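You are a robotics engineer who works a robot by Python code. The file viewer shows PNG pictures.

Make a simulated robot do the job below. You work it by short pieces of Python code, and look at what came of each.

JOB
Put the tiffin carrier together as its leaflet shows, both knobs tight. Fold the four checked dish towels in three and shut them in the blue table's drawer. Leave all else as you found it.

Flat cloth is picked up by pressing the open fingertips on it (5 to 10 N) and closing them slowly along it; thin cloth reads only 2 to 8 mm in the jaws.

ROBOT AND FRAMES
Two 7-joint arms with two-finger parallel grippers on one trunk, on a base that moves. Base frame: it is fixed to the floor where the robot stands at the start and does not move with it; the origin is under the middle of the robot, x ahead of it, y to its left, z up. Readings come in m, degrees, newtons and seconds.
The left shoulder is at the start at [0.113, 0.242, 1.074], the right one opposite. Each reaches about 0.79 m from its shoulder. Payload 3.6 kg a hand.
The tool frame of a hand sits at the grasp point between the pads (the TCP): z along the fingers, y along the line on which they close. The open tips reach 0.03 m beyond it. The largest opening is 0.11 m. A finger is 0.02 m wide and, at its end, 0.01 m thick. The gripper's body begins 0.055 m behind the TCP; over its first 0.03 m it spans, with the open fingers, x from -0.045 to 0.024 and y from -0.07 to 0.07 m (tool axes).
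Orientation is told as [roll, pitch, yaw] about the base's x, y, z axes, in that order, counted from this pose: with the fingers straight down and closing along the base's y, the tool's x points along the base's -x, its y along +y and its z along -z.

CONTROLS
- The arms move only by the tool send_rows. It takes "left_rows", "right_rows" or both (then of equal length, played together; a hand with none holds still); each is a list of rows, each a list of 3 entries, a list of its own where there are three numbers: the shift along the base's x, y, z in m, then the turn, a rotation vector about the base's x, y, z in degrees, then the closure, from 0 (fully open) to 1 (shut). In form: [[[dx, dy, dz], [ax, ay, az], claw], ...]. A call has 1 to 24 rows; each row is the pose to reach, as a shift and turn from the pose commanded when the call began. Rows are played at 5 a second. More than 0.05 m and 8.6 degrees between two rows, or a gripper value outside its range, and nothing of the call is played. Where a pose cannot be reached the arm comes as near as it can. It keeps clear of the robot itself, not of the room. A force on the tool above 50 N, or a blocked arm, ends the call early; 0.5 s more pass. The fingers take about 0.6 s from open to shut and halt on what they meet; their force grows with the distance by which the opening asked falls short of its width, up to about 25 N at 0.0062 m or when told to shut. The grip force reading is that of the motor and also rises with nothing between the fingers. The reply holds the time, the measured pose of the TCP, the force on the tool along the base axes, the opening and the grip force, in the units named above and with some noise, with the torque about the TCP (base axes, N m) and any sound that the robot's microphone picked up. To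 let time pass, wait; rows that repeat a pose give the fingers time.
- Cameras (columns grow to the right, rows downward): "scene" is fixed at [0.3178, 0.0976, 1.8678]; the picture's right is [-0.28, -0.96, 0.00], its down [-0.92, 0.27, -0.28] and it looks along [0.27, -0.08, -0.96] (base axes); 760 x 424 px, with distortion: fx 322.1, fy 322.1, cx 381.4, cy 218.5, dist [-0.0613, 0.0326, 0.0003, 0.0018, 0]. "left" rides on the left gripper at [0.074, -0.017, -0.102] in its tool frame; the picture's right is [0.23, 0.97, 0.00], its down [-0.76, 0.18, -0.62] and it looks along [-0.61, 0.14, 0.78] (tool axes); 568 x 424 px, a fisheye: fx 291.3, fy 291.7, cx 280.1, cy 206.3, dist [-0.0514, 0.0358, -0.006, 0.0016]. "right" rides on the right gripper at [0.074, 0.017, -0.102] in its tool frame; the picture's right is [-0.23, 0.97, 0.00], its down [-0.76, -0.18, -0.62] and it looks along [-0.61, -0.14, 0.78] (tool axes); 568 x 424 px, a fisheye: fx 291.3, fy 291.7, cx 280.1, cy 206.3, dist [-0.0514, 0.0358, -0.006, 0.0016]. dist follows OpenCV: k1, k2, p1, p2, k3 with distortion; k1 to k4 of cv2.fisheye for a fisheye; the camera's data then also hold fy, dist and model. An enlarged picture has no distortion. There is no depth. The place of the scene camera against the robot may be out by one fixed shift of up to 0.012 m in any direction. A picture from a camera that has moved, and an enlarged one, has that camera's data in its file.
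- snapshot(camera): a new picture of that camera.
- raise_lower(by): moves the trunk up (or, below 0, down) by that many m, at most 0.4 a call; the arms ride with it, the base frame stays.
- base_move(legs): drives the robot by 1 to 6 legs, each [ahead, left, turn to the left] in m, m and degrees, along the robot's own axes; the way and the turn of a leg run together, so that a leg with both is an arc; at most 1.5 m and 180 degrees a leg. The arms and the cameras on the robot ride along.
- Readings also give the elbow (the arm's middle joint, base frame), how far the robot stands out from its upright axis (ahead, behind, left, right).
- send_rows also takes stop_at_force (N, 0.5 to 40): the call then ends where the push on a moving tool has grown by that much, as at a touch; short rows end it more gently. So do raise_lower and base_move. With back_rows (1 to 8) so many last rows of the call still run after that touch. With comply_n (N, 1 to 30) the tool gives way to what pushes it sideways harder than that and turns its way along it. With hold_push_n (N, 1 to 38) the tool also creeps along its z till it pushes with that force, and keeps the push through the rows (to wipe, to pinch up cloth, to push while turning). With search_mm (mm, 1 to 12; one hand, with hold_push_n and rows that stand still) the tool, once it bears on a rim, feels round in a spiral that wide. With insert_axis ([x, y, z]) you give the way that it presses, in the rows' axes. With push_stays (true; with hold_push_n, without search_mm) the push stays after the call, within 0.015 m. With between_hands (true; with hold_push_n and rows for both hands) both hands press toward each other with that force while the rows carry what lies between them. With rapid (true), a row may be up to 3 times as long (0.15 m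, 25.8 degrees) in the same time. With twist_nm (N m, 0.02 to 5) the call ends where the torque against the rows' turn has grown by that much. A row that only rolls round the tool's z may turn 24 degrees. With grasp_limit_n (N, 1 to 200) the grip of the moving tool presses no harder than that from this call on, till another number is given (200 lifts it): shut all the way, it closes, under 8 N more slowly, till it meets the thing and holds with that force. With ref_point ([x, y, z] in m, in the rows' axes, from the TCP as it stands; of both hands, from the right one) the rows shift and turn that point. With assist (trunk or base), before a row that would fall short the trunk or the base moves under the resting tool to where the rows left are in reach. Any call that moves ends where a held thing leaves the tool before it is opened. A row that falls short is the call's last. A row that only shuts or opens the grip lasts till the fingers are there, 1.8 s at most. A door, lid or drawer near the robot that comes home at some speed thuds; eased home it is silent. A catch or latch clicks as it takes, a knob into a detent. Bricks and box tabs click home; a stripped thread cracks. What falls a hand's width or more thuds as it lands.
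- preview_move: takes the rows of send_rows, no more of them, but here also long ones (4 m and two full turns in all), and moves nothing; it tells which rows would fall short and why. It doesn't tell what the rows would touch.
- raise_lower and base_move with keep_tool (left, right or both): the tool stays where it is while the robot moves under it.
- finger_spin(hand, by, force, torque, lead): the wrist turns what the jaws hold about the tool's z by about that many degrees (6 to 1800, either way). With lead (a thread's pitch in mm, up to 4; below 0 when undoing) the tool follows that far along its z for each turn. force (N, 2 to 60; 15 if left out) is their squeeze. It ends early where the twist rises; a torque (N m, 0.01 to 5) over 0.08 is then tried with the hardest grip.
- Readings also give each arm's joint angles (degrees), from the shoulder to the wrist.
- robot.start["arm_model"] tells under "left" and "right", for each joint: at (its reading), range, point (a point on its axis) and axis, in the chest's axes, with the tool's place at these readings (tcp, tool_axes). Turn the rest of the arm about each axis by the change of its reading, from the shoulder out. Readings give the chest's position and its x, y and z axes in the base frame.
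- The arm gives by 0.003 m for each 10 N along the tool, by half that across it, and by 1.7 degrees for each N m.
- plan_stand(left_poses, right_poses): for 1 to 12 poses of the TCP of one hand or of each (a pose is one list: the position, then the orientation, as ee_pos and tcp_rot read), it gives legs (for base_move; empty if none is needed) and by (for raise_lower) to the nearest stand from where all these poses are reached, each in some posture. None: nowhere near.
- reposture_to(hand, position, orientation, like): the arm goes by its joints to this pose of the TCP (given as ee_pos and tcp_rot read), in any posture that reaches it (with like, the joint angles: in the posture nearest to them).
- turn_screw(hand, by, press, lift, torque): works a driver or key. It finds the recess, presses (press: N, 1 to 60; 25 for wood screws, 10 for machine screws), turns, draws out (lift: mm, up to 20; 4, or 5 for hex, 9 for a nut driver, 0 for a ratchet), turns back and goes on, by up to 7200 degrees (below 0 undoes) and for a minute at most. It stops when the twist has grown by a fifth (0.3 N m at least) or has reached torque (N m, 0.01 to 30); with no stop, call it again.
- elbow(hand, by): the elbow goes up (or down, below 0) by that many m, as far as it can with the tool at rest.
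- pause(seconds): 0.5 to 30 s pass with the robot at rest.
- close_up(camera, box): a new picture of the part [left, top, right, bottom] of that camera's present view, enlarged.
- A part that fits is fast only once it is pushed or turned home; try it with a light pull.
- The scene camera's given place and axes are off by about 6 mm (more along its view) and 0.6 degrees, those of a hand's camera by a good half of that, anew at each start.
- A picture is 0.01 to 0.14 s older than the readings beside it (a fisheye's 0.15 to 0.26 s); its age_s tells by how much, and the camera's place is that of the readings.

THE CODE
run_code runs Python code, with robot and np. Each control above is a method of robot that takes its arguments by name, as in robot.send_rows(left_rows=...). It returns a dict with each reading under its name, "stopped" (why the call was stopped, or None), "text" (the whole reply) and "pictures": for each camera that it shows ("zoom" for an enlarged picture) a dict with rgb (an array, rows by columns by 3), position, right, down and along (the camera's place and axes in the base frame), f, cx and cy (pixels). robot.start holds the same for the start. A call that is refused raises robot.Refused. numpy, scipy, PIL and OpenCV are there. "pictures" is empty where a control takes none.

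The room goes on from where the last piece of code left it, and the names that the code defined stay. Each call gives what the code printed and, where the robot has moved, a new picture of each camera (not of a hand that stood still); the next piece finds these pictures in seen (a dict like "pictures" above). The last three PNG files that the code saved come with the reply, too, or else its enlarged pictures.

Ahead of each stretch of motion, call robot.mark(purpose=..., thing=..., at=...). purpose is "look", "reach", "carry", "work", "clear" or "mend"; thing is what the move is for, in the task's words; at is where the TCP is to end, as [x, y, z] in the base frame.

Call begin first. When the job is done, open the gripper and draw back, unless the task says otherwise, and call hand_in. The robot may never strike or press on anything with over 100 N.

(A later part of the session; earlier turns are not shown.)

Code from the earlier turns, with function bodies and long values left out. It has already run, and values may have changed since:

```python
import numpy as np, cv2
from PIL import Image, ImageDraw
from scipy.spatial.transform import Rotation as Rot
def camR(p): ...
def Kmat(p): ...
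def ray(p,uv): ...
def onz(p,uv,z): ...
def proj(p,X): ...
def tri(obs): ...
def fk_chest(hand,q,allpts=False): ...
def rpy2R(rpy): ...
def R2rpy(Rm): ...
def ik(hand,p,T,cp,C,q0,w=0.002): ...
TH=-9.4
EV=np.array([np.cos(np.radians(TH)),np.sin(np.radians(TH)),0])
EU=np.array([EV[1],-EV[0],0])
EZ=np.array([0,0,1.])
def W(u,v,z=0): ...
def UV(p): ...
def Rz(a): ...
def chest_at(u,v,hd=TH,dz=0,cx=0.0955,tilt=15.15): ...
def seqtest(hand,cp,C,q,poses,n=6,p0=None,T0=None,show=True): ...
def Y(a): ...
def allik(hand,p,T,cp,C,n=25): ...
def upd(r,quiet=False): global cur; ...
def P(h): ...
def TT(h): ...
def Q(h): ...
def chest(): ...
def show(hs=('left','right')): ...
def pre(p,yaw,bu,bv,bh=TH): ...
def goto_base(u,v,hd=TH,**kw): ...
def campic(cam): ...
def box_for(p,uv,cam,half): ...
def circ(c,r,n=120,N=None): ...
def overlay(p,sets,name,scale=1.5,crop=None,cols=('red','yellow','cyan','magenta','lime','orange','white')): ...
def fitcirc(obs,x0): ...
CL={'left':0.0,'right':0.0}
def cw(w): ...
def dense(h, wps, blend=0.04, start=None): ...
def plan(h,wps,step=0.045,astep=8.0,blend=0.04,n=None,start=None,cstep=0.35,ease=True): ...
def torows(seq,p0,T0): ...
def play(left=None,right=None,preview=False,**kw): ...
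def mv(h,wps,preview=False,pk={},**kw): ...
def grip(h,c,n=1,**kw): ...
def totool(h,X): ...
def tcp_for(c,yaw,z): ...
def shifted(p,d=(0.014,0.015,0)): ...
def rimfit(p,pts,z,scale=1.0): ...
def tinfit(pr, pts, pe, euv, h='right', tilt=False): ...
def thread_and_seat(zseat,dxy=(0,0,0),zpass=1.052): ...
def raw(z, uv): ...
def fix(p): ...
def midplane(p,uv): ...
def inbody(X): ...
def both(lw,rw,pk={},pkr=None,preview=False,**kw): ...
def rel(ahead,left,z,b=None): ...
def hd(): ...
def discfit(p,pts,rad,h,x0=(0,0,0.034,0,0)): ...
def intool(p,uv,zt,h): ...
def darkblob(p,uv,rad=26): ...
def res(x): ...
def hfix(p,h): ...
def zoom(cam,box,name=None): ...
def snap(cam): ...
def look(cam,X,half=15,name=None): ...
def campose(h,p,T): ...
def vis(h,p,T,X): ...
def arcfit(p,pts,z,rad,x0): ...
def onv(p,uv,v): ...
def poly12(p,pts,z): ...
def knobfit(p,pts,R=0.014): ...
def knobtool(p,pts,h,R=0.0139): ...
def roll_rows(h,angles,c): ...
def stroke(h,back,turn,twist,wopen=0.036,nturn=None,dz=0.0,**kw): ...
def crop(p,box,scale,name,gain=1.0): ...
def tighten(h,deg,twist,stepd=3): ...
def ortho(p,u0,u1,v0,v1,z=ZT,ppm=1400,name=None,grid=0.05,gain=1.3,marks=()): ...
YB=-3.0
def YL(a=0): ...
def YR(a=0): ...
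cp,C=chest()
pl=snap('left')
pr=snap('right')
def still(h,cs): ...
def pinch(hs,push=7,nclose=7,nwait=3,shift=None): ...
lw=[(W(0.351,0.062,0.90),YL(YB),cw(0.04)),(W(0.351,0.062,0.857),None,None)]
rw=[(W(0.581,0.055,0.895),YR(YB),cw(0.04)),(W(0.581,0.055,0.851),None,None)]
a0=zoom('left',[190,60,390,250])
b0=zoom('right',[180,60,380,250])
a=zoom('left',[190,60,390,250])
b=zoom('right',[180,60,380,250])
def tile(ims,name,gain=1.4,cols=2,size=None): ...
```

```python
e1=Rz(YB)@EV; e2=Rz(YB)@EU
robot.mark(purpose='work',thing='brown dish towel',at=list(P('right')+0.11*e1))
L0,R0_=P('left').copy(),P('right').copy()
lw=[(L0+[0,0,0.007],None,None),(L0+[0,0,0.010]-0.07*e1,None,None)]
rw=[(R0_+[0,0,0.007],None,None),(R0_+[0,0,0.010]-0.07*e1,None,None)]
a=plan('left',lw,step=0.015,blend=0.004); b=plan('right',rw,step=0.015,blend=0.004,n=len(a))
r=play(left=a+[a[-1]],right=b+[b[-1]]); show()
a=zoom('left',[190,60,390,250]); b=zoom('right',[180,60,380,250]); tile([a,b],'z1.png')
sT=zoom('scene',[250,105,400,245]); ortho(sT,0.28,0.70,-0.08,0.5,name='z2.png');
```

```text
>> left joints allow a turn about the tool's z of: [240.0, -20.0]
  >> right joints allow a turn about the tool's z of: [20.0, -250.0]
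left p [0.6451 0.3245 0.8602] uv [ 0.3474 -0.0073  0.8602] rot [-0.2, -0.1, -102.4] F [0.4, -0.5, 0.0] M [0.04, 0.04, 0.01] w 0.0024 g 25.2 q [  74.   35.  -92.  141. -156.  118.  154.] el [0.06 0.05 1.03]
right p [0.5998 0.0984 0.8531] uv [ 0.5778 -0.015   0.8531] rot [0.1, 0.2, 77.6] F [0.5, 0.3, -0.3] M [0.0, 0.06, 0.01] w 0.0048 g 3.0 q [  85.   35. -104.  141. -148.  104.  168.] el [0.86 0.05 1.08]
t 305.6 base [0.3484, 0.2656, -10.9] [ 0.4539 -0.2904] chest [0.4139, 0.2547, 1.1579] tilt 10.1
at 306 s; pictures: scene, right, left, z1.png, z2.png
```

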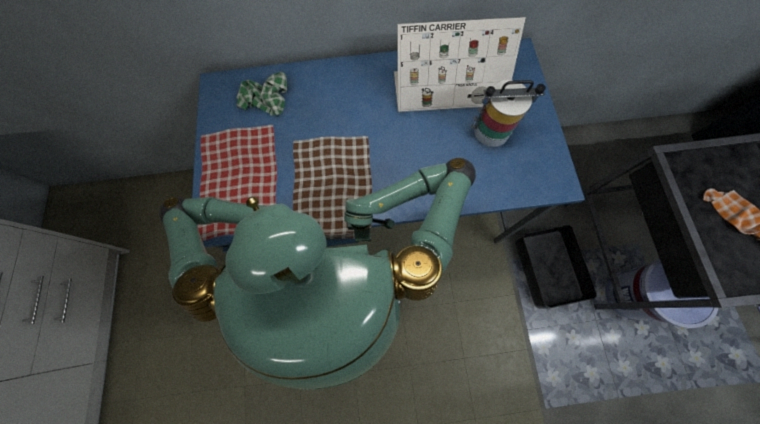

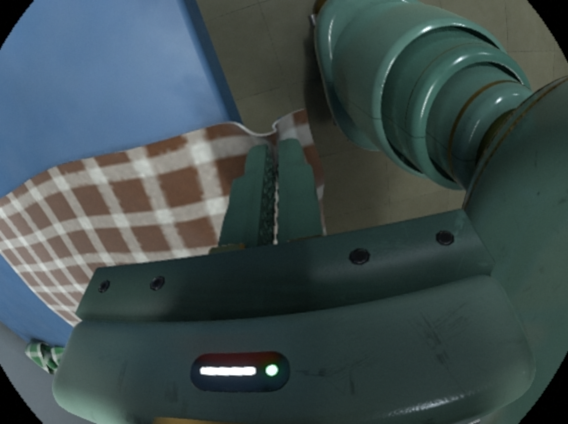

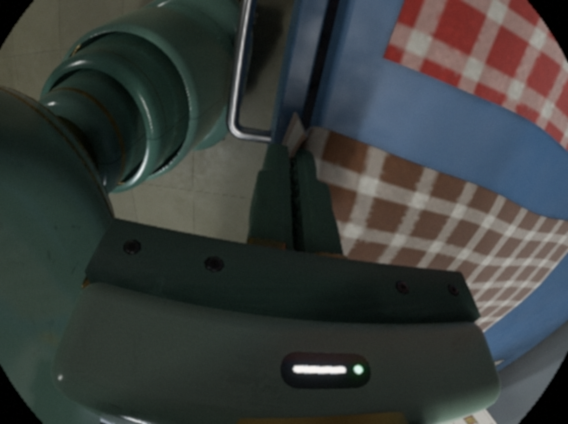

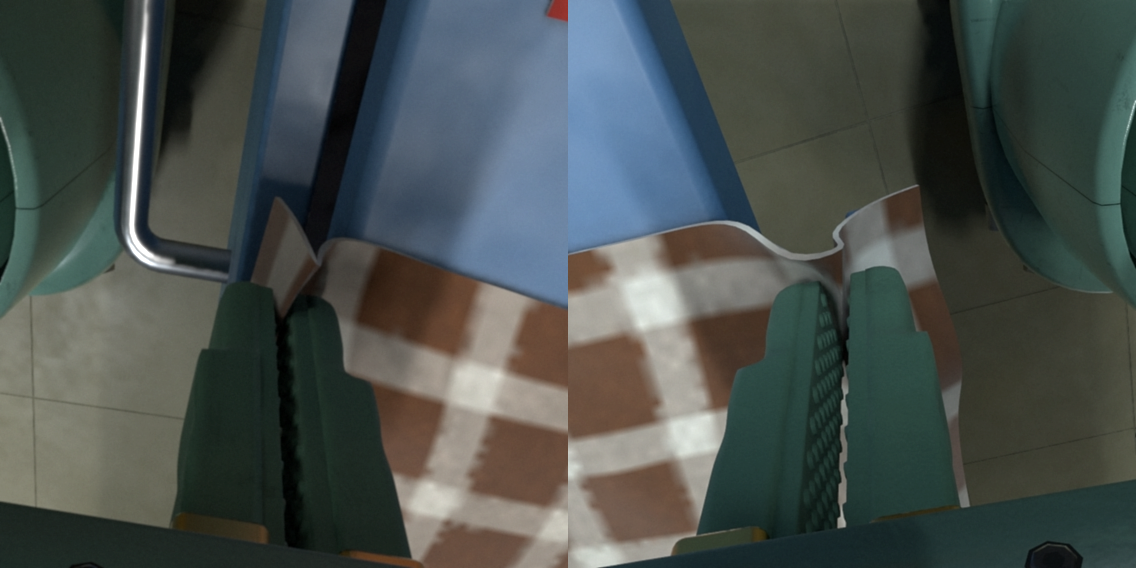

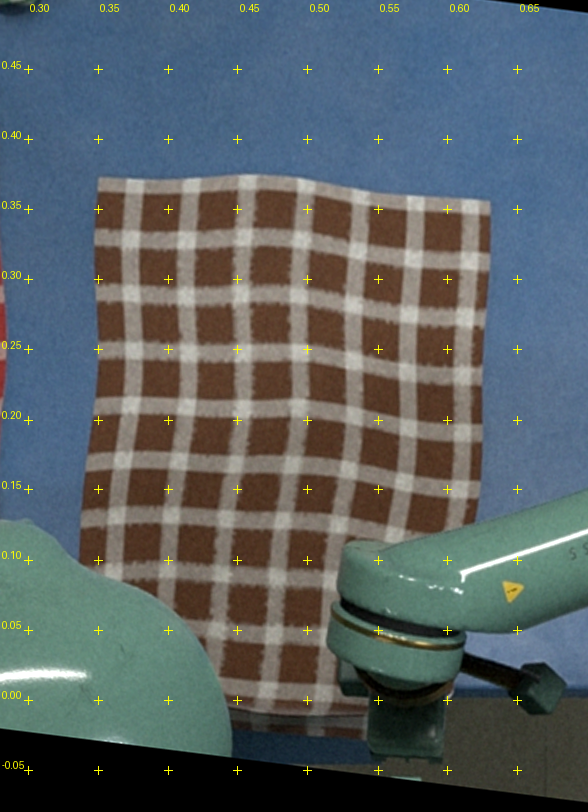

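```python
r=grip('right',1.0,n=2,grasp_limit_n=200); print(r['text'].split('chest axes')[1].split('\n')[1:]); show(['right'])
b=zoom('right',[220,90,330,200]); a=zoom('left',[235,90,345,200]); tile([a,b],'z1.png')
```

```text
[]
right p [0.6001 0.0984 0.8531] uv [ 0.5778 -0.0147  0.8531] rot [0.1, 0.2, 77.6] F [0.5, 0.2, -0.3] M [0.0, 0.07, 0.01] w 0.0048 g 2.8 q [  85.   35. -104.  141. -148.  104.  168.] el [0.86 0.05 1.08]
t 306.3 base [0.3484, 0.2656, -10.9] [ 0.4539 -0.2904] chest [0.4138, 0.2548, 1.1579] tilt 10.1
at 306 s; pictures: scene, z1.png
```

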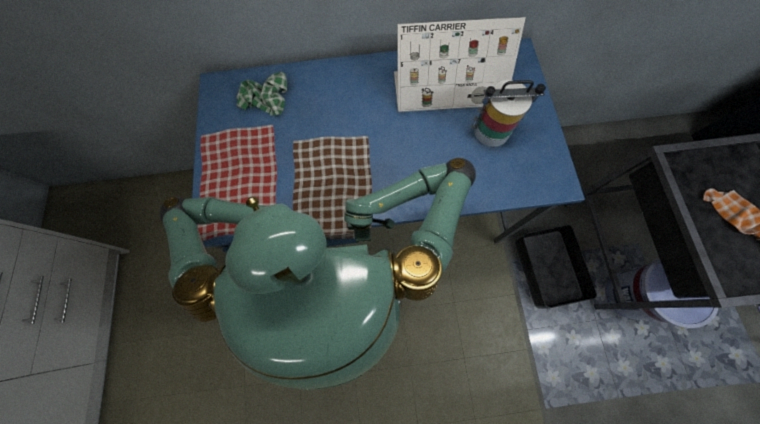

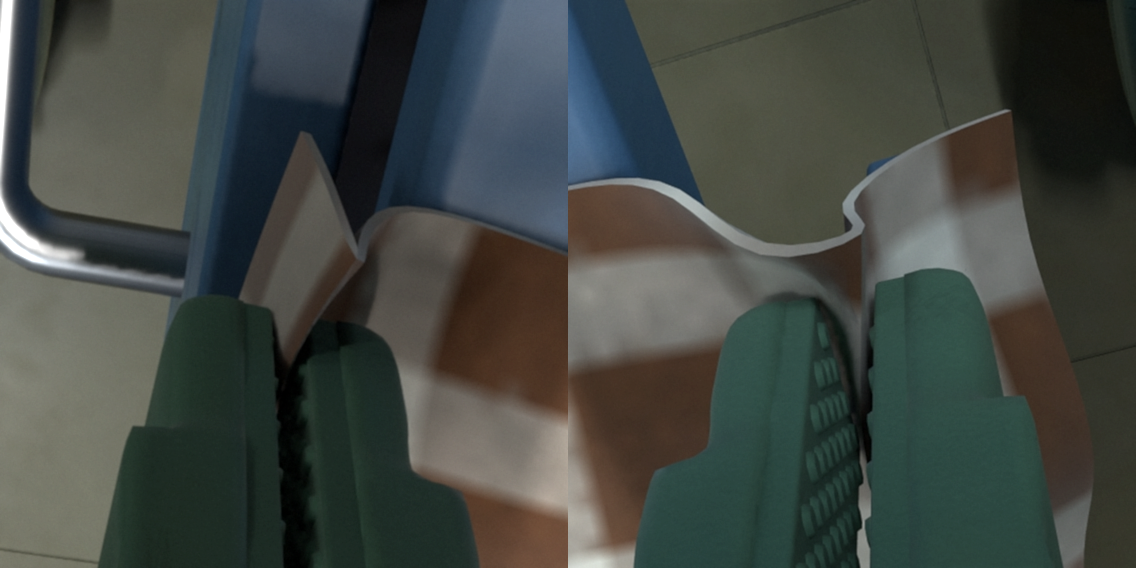

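```python
TIP=0.035
ZC={'left':0.851-TIP,'right':0.845-TIP}   # table height as each arm feels it
def tip(h): return P(h)+TT(h)[:,2]*TIP
def tilted(T,axis,a): return Rot.from_rotvec(np.array(axis)*np.radians(a)).as_matrix()@T
def arc(h,end,height,T0,axis,tilt,n=14,zend=0.010,t0=0.35,start=None,c=1.0):
    a=tip(h) if start is None else start; out=[]
    ss=np.linspace(0,1,n+1)[1:]; ss=0.75*ss+0.25*(3*ss**2-2*ss**3)
    for s in ss:
        th=np.pi*s; f=(1-np.cos(th))/2
        p=a+(np.array(end)-a)*f; p[2]=a[2]+(ZC[h]+zend-a[2])*f+height*np.sin(th)
        T=tilted(T0,axis,tilt*np.clip((s-t0)/(0.95-t0),0,1))
        out.append((p-T[:,2]*TIP,T,c))
    return out
A=arc('left',tip('left')+0.187*e1,0.074,YL(YB),e2,-20,zend=0.014); B=arc('right',tip('right')+0.174*e1,0.070,YR(YB),e2,-20,zend=0.014)
play(left=A,right=B,preview=True)
r=play(left=A+[A[-1]],right=B+[B[-1]]); show()
a=zoom('left',[150,40,430,260]); b=zoom('right',[140,40,420,260]); tile([a,b],'z1.png')
sT=zoom('scene',[250,105,400,245]); ortho(sT,0.28,0.70,-0.03,0.45,name='z2.png');
```

```text
PREVIEW every row is in reach
  >> left joints allow a turn about the tool's z of: [280.0, -80.0]
  >> right joints allow a turn about the tool's z of: [80.0, -290.0]
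left p [0.8393 0.2817 0.8624] uv [0.3579 0.1913 0.8624] rot [-19.7, 0.3, -102.4] F [-0.4, 0.0, -0.1] M [-0.01, -0.06, 0.01] w 0.0024 g 25.0 q [  84.   23.  -87.   82. -127.  118.  108.] el [0.13 0.09 1.07]
right p [0.7816 0.0583 0.857 ] uv [0.5877 0.1709 0.857 ] rot [20.0, -0.2, 77.6] F [0.4, 0.0, 0.1] M [-0.01, 0.04, 0.01] w 0.0048 g 2.3 q [  90.   28.  -97.   88. -114.  106.  118.] el [0.82 0.07 1.1 ]
t 309.6 base [0.3484, 0.2656, -10.9] [ 0.4539 -0.2904] chest [0.4142, 0.2547, 1.1574] tilt 10.1
at 310 s; pictures: scene, right, left, z1.png, z2.png
```

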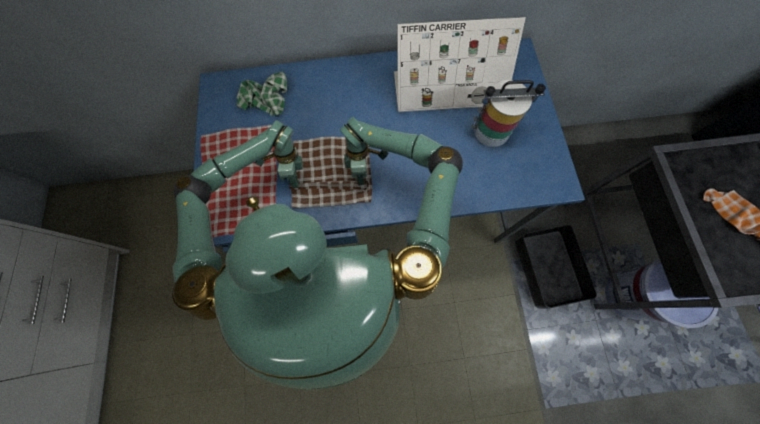

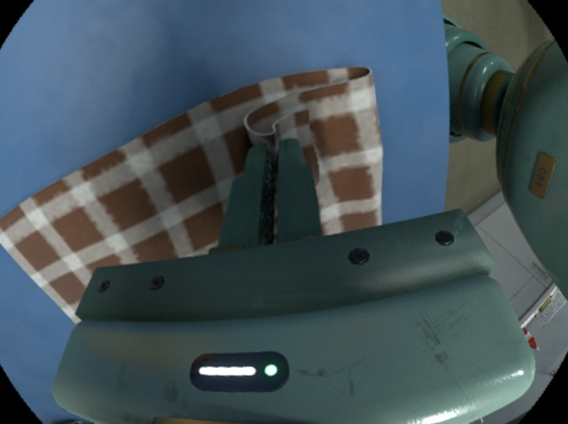

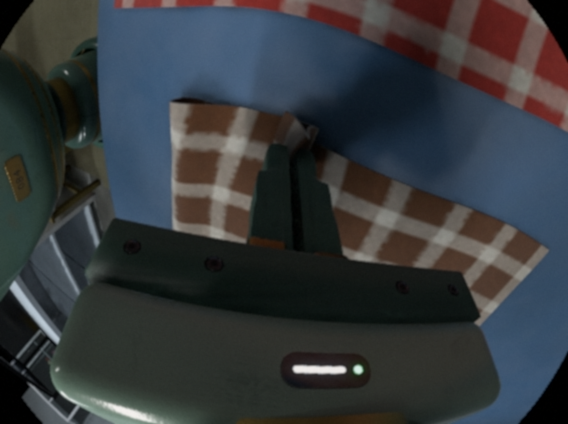

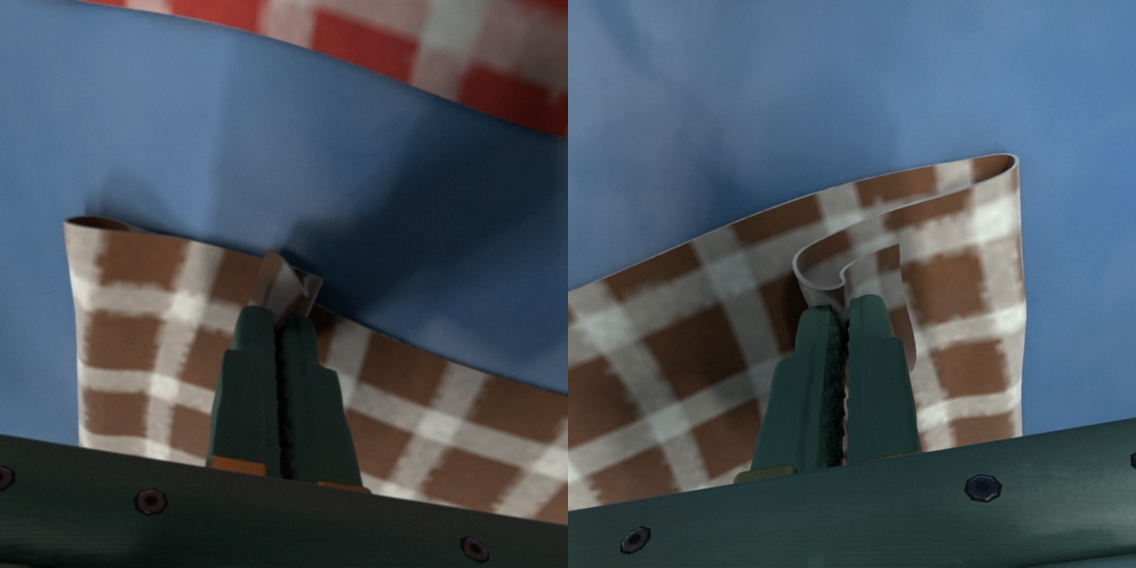

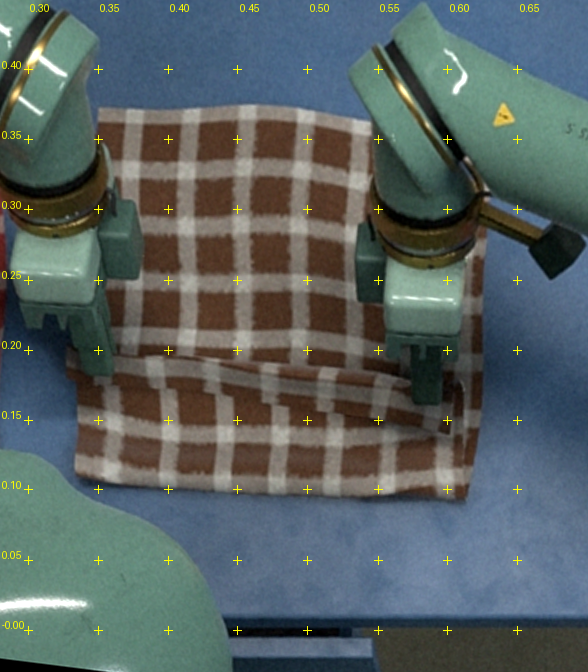

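```python
import time, inspect
show()
```

```text
left p [0.8393 0.2817 0.8624] uv [0.3579 0.1913 0.8624] rot [-19.7, 0.3, -102.4] F [-0.4, 0.0, -0.1] M [-0.01, -0.06, 0.01] w 0.0024 g 25.0 q [  84.   23.  -87.   82. -127.  118.  108.] el [0.13 0.09 1.07]
right p [0.7816 0.0583 0.857 ] uv [0.5877 0.1709 0.857 ] rot [20.0, -0.2, 77.6] F [0.4, 0.0, 0.1] M [-0.01, 0.04, 0.01] w 0.0048 g 2.3 q [  90.   28.  -97.   88. -114.  106.  118.] el [0.82 0.07 1.1 ]
t 309.6 base [0.3484, 0.2656, -10.9] [ 0.4539 -0.2904] chest [0.4142, 0.2547, 1.1574] tilt 10.1
at 310 s; pictures: none, as the robot has not moved
```

```python
s=snap('scene')
from PIL import Image
Image.fromarray(s['rgb']).resize((1520,848),Image.LANCZOS).save('z0.png')
ortho(zoom('scene',[250,105,400,245]),0.28,0.70,-0.03,0.45,name='z2.png')
l=snap('left'); r_=snap('right')
tile([l['rgb'],r_['rgb']],'z1.png')
```

```text
at 310 s; pictures: z0.png, z2.png, z1.png
```

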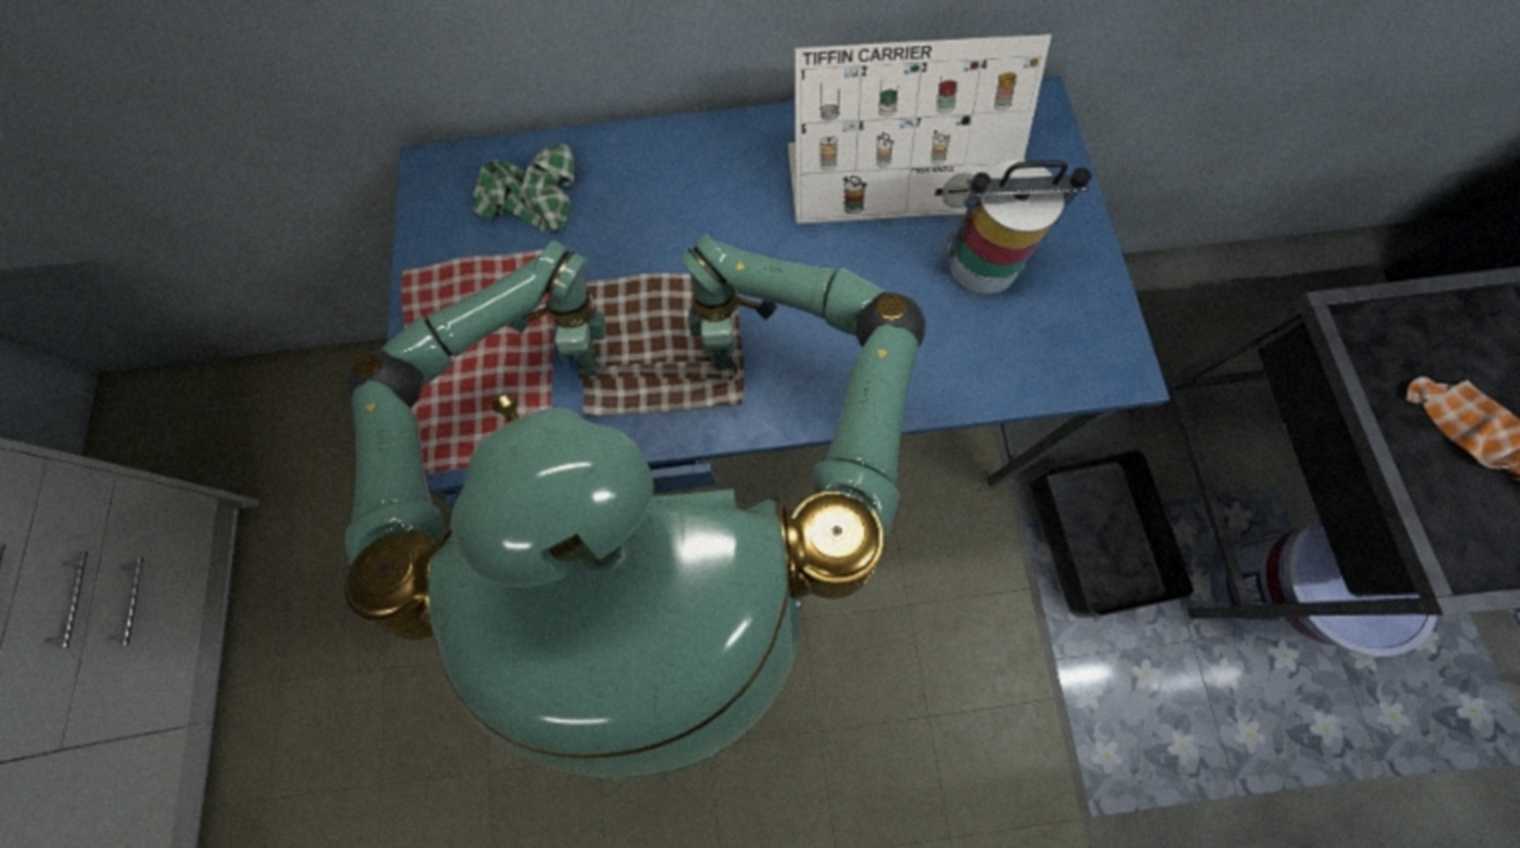

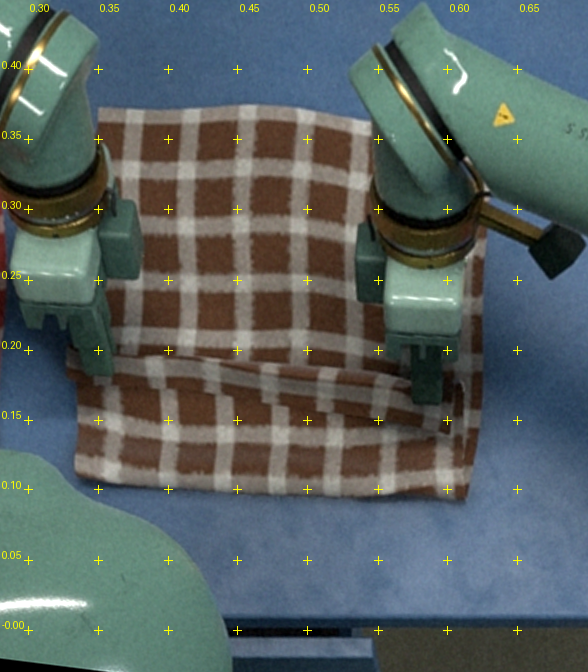

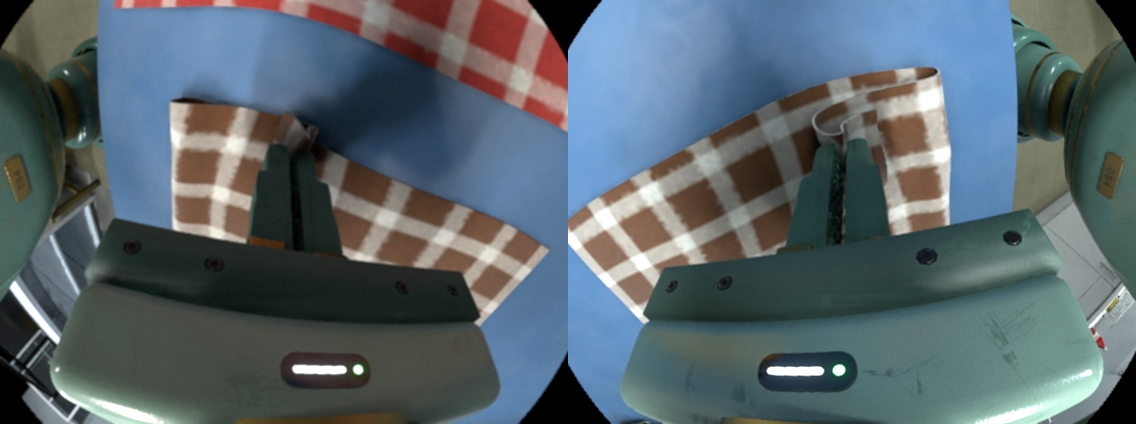

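```python
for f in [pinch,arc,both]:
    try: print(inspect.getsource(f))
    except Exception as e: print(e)
pl,pr=P('left'),P('right')
TL,TR=TT('left'),TT('right')
print(e1,e2)
d=lambda dv,dz: e2*dv+EZ*dz
robot.mark(purpose='work',thing='brown checked towel',at=list(pl+d(0.012,0.018)))
lw=[(pl+d(0.012,0.018),TL,1.0)]; rw=[(pr+d(0.016,0.020),TR,1.0)]
r=both(lw,rw,pk=dict(n=3))
show()
tile([r['pictures']['left']['rgb'],r['pictures']['right']['rgb']],'z1.png')
```

```text
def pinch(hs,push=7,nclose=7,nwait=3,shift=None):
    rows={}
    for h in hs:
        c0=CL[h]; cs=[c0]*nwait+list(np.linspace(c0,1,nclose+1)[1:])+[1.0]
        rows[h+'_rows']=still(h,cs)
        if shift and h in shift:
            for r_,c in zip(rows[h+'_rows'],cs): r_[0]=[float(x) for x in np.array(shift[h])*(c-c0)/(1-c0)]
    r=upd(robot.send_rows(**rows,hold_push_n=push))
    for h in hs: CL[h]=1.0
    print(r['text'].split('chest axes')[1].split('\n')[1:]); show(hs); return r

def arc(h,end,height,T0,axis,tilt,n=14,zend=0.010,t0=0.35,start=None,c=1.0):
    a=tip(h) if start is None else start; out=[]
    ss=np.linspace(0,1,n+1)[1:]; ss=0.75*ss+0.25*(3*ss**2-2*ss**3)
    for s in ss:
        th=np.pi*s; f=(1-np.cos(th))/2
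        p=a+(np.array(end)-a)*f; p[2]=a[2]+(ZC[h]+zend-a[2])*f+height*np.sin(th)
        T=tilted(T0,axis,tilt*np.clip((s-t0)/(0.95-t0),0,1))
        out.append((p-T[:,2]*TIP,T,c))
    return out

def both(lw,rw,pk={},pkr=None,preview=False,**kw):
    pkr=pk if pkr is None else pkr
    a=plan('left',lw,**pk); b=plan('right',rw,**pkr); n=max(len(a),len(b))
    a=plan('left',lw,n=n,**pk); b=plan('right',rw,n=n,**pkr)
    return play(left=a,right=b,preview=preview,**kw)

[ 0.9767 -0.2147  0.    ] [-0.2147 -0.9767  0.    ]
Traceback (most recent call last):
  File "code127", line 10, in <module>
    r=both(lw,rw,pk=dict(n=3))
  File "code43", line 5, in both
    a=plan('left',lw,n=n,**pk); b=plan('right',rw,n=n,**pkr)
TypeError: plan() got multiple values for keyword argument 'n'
at 310 s; pictures: none, as the robot has not moved
```

```python
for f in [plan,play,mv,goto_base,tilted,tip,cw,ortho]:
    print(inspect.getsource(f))
print(EU,EV)
d=lambda dv,dz: e1*dv+EZ*dz
robot.mark(purpose='work',thing='brown checked towel',at=list(pl+d(0.012,0.018)))
lw=[(pl+d(0.012,0.018),TL,1.0)]; rw=[(pr+d(0.016,0.020),TR,1.0)]
a=plan('left',lw,n=3); b=plan('right',rw,n=3)
r=play(left=a,right=b)
show()
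tile([r['pictures']['left']['rgb'],r['pictures']['right']['rgb']],'z1.png')
```

```text
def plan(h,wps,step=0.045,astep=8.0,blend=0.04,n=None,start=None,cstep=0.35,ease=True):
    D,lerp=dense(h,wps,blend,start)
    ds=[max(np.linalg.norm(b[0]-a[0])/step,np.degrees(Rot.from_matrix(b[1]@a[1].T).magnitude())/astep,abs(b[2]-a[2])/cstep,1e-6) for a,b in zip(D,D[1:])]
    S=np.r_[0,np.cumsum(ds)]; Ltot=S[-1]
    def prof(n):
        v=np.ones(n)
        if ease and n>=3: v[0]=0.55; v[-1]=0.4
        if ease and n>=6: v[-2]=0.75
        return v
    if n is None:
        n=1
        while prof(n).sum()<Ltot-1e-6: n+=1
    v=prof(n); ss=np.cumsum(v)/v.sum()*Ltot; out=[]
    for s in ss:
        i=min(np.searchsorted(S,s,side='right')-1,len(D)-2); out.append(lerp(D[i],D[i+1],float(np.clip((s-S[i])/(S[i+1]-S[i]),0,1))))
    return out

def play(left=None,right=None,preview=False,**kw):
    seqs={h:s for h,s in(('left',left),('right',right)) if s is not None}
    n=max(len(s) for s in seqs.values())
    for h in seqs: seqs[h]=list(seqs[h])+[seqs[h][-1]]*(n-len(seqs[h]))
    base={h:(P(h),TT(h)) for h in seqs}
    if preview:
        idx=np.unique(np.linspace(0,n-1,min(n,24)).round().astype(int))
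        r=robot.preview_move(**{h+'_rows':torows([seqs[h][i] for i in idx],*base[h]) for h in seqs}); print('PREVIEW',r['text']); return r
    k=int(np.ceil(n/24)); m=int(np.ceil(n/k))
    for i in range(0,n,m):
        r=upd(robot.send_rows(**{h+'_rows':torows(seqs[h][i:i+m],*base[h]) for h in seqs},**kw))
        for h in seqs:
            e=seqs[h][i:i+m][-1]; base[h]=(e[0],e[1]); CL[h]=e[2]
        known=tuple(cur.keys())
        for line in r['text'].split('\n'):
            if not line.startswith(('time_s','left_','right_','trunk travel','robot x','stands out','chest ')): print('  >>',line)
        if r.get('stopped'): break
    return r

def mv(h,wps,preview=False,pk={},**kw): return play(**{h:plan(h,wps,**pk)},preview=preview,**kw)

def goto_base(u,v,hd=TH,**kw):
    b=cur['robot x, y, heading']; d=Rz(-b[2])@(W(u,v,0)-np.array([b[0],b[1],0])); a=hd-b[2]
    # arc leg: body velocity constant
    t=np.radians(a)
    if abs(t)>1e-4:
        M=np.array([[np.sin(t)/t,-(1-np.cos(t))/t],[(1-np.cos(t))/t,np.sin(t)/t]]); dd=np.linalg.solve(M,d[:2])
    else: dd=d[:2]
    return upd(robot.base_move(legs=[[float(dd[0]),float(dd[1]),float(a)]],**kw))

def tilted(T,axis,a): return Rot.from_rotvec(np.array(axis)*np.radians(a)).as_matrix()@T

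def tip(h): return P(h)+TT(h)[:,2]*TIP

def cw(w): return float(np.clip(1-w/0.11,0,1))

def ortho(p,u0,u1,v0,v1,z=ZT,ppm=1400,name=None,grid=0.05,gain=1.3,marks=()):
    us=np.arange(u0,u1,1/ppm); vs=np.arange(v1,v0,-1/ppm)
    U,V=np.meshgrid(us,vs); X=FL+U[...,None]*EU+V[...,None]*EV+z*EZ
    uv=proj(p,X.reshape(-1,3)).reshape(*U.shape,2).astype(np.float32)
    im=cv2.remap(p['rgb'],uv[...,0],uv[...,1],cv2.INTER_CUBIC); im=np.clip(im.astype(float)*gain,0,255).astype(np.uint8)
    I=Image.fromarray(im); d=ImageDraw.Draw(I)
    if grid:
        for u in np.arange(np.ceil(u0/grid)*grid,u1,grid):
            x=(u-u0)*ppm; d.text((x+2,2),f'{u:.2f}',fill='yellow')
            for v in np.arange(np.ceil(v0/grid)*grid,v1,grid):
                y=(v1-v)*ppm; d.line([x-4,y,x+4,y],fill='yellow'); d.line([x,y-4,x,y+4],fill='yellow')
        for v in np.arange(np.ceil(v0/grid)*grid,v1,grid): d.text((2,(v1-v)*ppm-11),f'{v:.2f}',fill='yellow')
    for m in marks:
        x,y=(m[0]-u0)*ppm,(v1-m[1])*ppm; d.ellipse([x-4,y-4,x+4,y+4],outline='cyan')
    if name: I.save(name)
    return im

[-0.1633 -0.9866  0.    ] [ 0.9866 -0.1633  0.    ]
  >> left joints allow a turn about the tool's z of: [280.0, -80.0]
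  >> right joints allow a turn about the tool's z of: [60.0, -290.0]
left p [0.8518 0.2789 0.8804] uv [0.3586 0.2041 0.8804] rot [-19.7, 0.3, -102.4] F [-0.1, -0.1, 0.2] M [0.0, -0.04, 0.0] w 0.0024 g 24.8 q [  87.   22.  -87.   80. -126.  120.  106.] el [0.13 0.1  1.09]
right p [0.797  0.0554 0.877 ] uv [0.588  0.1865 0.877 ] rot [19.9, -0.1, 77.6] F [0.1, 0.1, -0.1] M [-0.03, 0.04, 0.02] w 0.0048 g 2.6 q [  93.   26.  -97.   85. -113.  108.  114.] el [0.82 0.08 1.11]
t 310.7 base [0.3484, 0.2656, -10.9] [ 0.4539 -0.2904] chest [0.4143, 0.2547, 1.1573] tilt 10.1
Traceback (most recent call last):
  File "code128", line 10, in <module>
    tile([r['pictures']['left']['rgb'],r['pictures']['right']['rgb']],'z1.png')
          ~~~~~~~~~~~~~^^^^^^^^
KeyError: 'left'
at 311 s; pictures: scene, right, left
```

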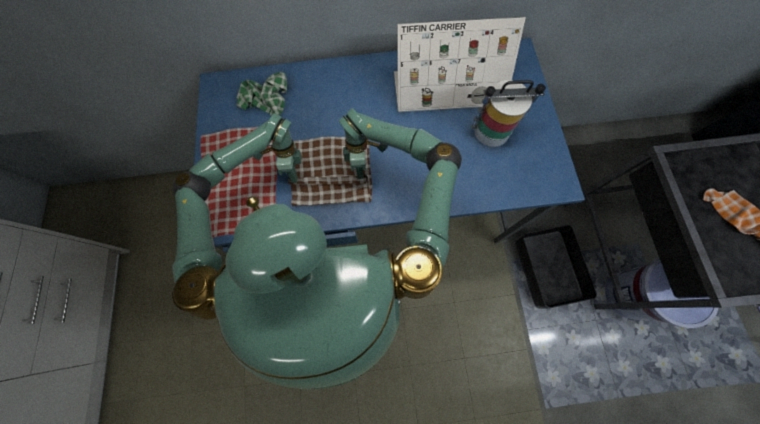

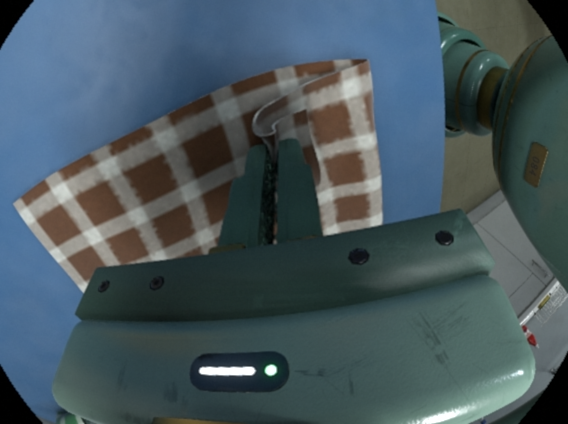

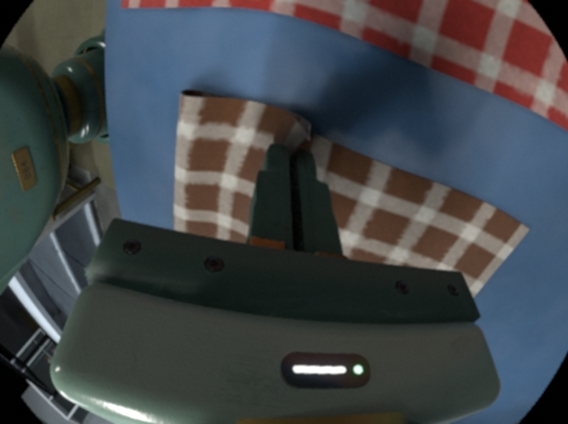

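```python
a=zoom('left',[160,50,400,230]); b=zoom('right',[170,30,410,210])
tile([a['rgb'],b['rgb']],'z1.png')
ortho(zoom('scene',[250,105,400,245]),0.28,0.70,-0.03,0.45,name='z2.png');
```

```text
at 311 s; pictures: z1.png, z2.png
```

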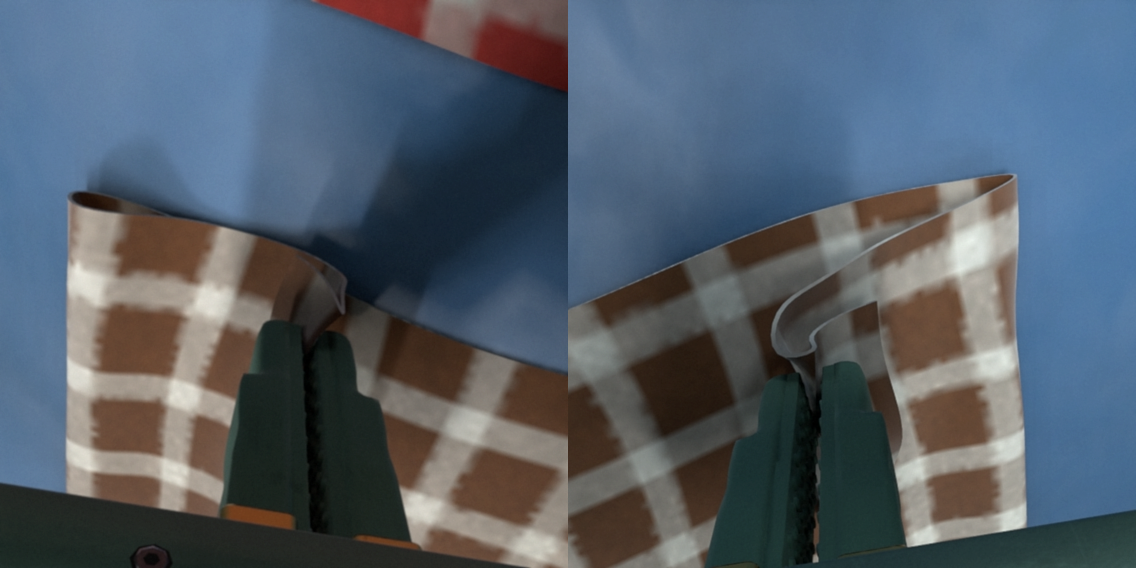

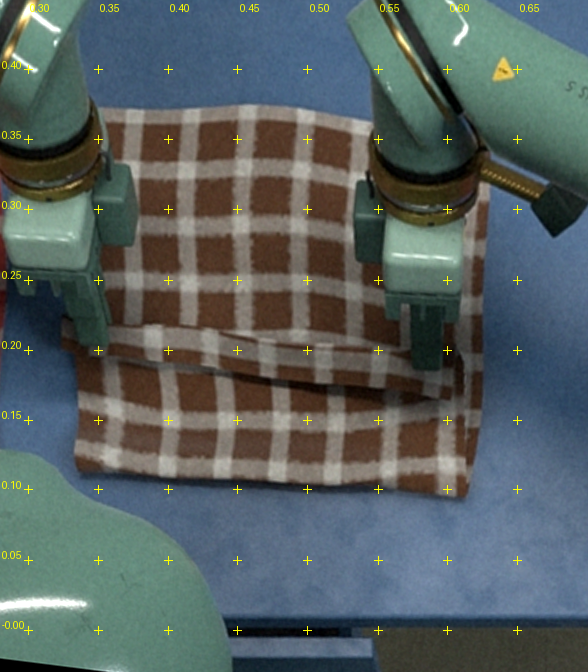

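```python
pl,pr=P('left'),P('right')
c=cw(0.032)
hl=W(0.370,0.285,0.935); hr=W(0.605,0.270,0.930)
robot.mark(purpose='clear',thing='brown checked towel',at=list(hl))
lw=[(pl+d(0.006,0.035),TL,c),(hl,YL(-3),c)]; rw=[(pr+d(0.006,0.035),TR,c),(hr,YR(-3),c)]
def seq2(lw,rw,**pk):
    a=plan('left',lw,**pk); b=plan('right',rw,**pk); n=max(len(a),len(b))
    return plan('left',lw,n=n,**pk),plan('right',rw,n=n,**pk)
a,b=seq2(lw,rw)
a=[(pl,TL,c)]+[(p,T,c) for p,T,_ in a]; b=[(pr,TR,c)]+[(p,T,c) for p,T,_ in b]
play(left=a,right=b,preview=True)
r=play(left=a,right=b)
robot.mark(purpose='reach',thing='brown checked towel',at=list(hl+e1*0.06))
r=goto_base(0.456,-0.230,-10.9); print(r['stopped'])
show()
ortho(zoom('scene',[250,105,400,245]),0.28,0.70,-0.03,0.45,name='z2.png');
```

```text
PREVIEW every row is in reach
  >> left joints allow a turn about the tool's z of: [290.0, -80.0]
  >> right joints allow a turn about the tool's z of: [80.0, -290.0]
None
left p [0.9887 0.2436 0.9355] uv [0.371  0.3449 0.9355] rot [0.0, -0.2, -102.3] F [0.0, 0.0, 0.1] M [0.01, 0.01, 0.01] w 0.0324 g 0.1 q [  93.   20.  -84.   76. -133.  112.  108.] el [0.14 0.17 1.12]
right p [0.9359 0.0135 0.9306] uv [0.6067 0.3304 0.9306] rot [0.0, 0.0, 77.8] F [0.3, 0.3, -0.3] M [-0.03, 0.05, 0.0] w 0.0317 g 0.1 q [ 100.   27.  -96.   83. -121.  102.  115.] el [0.82 0.14 1.15]
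t 313.9 base [0.4101, 0.2512, -10.9] [ 0.458  -0.2271] chest [0.4734, 0.2434, 1.1575] tilt 10.1
at 314 s; pictures: scene, right, left, z2.png
```

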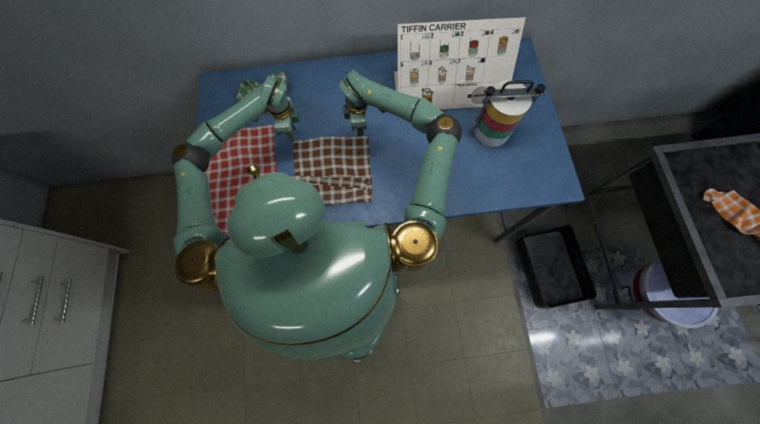

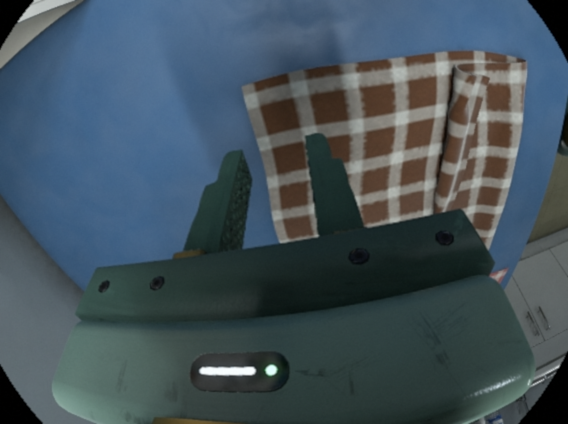

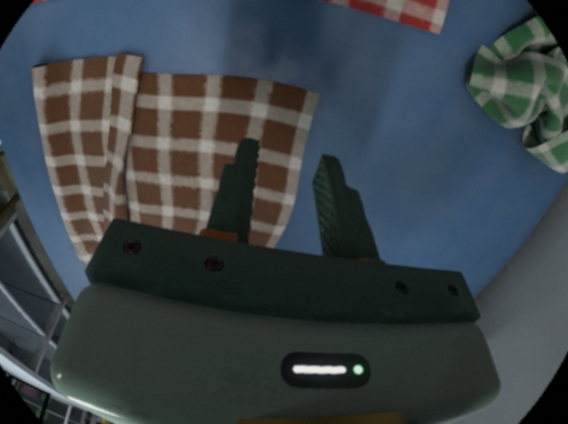

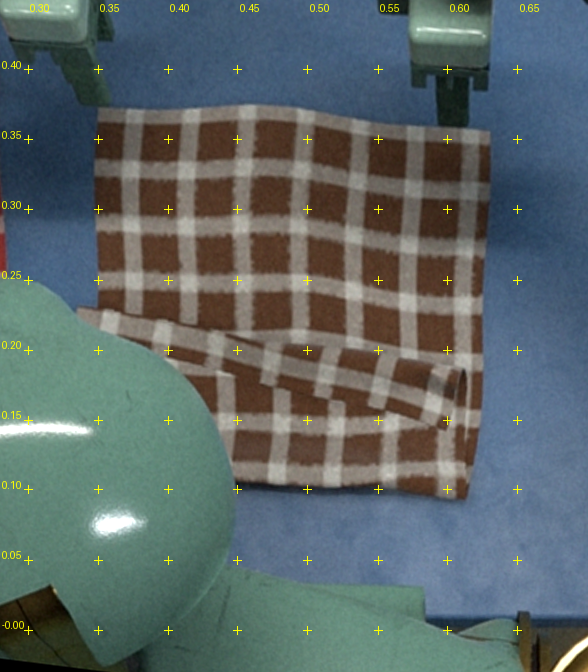

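```python
a=zoom('left',[10,30,190,210]); b=zoom('right',[380,30,560,210])
tile([a['rgb'],b['rgb']],'z1.png')
a2=zoom('left',[85,40,165,120]); b2=zoom('right',[435,40,525,130])
tile([a2['rgb'],b2['rgb']],'z2.png')
```

```text
at 314 s; pictures: z1.png, z2.png
```

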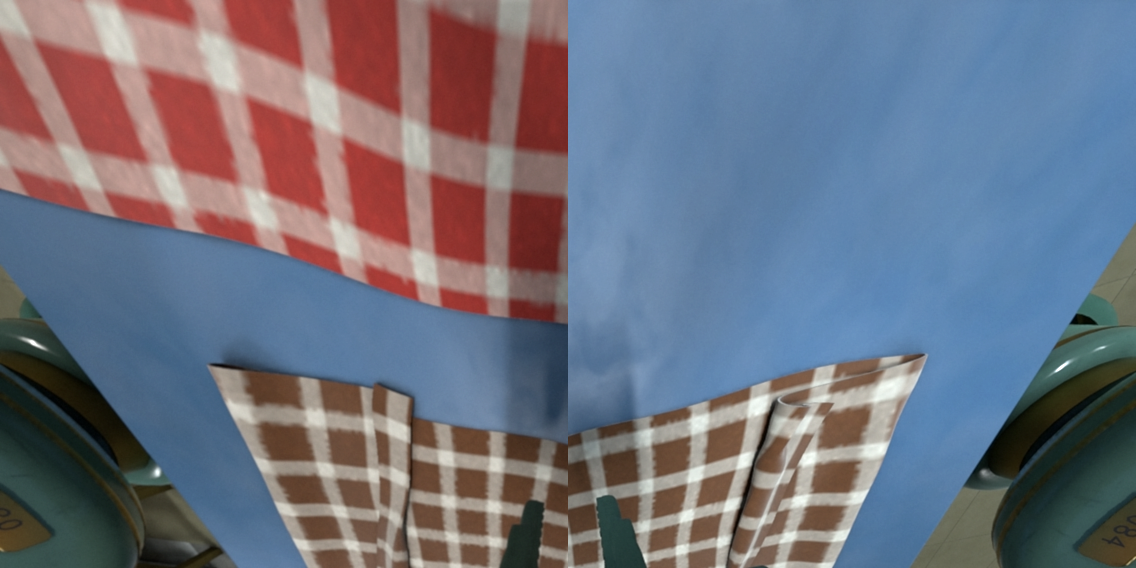

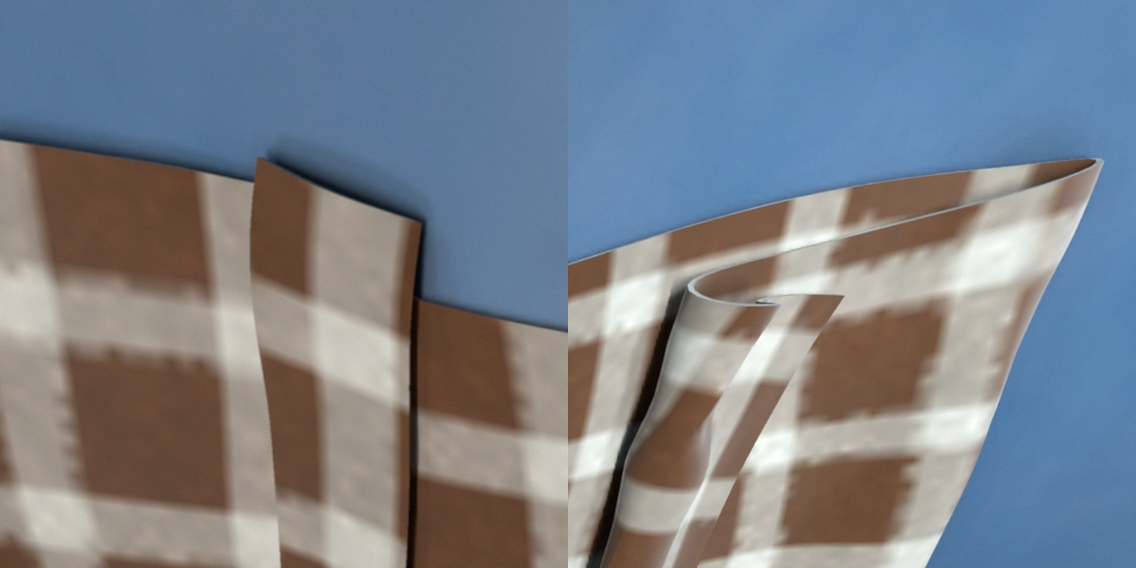

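```python
a=zoom('left',[420,0,568,200]); b=zoom('scene',[225,60,305,125])
tile([a['rgb'],b['rgb']],'z1.png')
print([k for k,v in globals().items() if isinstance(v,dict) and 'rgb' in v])
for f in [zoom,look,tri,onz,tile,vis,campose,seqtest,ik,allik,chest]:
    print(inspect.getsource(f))
```

```text
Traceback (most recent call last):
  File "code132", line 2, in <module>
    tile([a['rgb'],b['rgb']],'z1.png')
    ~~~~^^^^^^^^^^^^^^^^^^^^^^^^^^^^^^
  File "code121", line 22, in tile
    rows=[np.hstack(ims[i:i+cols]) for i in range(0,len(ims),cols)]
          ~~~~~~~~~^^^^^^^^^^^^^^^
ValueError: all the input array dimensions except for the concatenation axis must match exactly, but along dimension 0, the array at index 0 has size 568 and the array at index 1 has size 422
at 314 s; pictures: 449_zoom.png, 450_zoom.png
```

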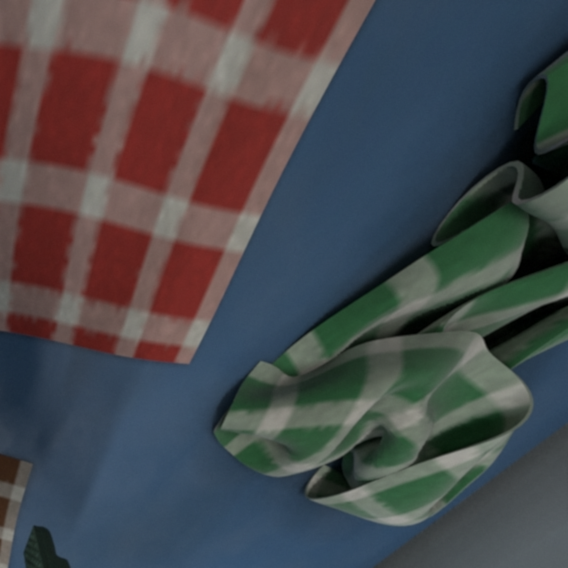

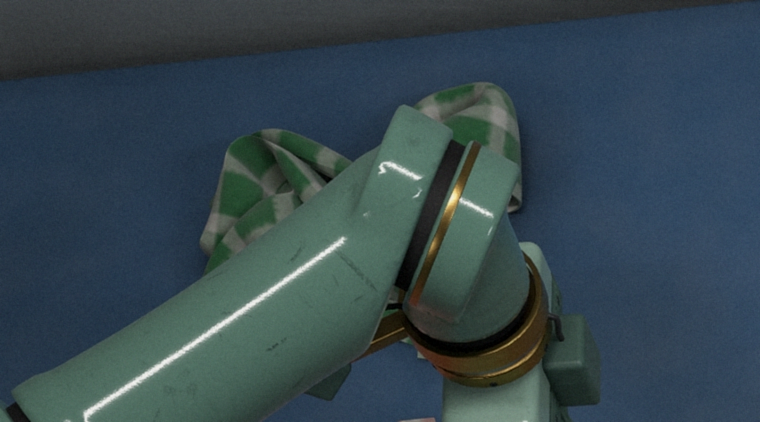

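```python
G0=W(0.245,0.585,0.825)
good=[]
for k,v in list(globals().items()):
    if isinstance(v,dict) and 'rgb' in v and 'position' in v:
        try:
            dv=G0-np.array(v['position'])
            if dv@np.array(v['along'])<=0: continue
            uv=proj(v,G0); Hh,Ww=v['rgb'].shape[:2]
            if 20<uv[0]<Ww-20 and 20<uv[1]<Hh-20:
                good.append((float(v['f'])/np.linalg.norm(dv),k,np.round(uv).tolist(),np.round(UV(np.array(v['position'])),2).tolist()))
        except Exception as e: pass
good.sort(reverse=True)
for g in good[:12]: print(g)
ims=[ortho(globals()[g[1]],0.10,0.40,0.44,0.74,z=0.82,ppm=1900,gain=1.5) for g in good[:4]]
tile(ims,'z1.png',gain=1.0)
```

```text
(np.float64(1483.2251827416997), 'lb', [162.0, 466.0], [0.48, 0.02, 1.1])
(np.float64(1408.0554748860604), 'b', [377.0, 230.0], [0.61, -0.29, 1.88])
(np.float64(928.239375249468), 'zh', [267.0, 98.0], [0.62, -0.29, 1.87])
(np.float64(795.1186150399674), 'a', [433.0, 346.0], [0.3, 0.33, 1.04])
(np.float64(670.4178690629366), 'r11', [185.0, 277.0], [0.87, 0.08, 1.17])
(np.float64(490.97192290143914), 'z3', [323.0, 72.0], [0.62, -0.29, 1.87])
(np.float64(346.99526904968616), 'r1b', [281.0, 388.0], [1.2, -0.19, 1.12])
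(np.float64(299.31212326444614), 'L', [185.0, 400.0], [0.33, -0.37, 1.01])
(np.float64(281.951689221642), 'R', [438.0, 381.0], [0.69, -0.32, 1.03])
(np.float64(278.9675299220636), 'zl', [470.0, 215.0], [0.33, -0.37, 1.01])
(np.float64(266.49284733305427), 'r2c', [533.0, 99.0], [1.33, 0.04, 1.12])
(np.float64(227.89541654228438), 's', [264.0, 95.0], [0.61, -0.29, 1.88])
at 314 s; pictures: z1.png
```

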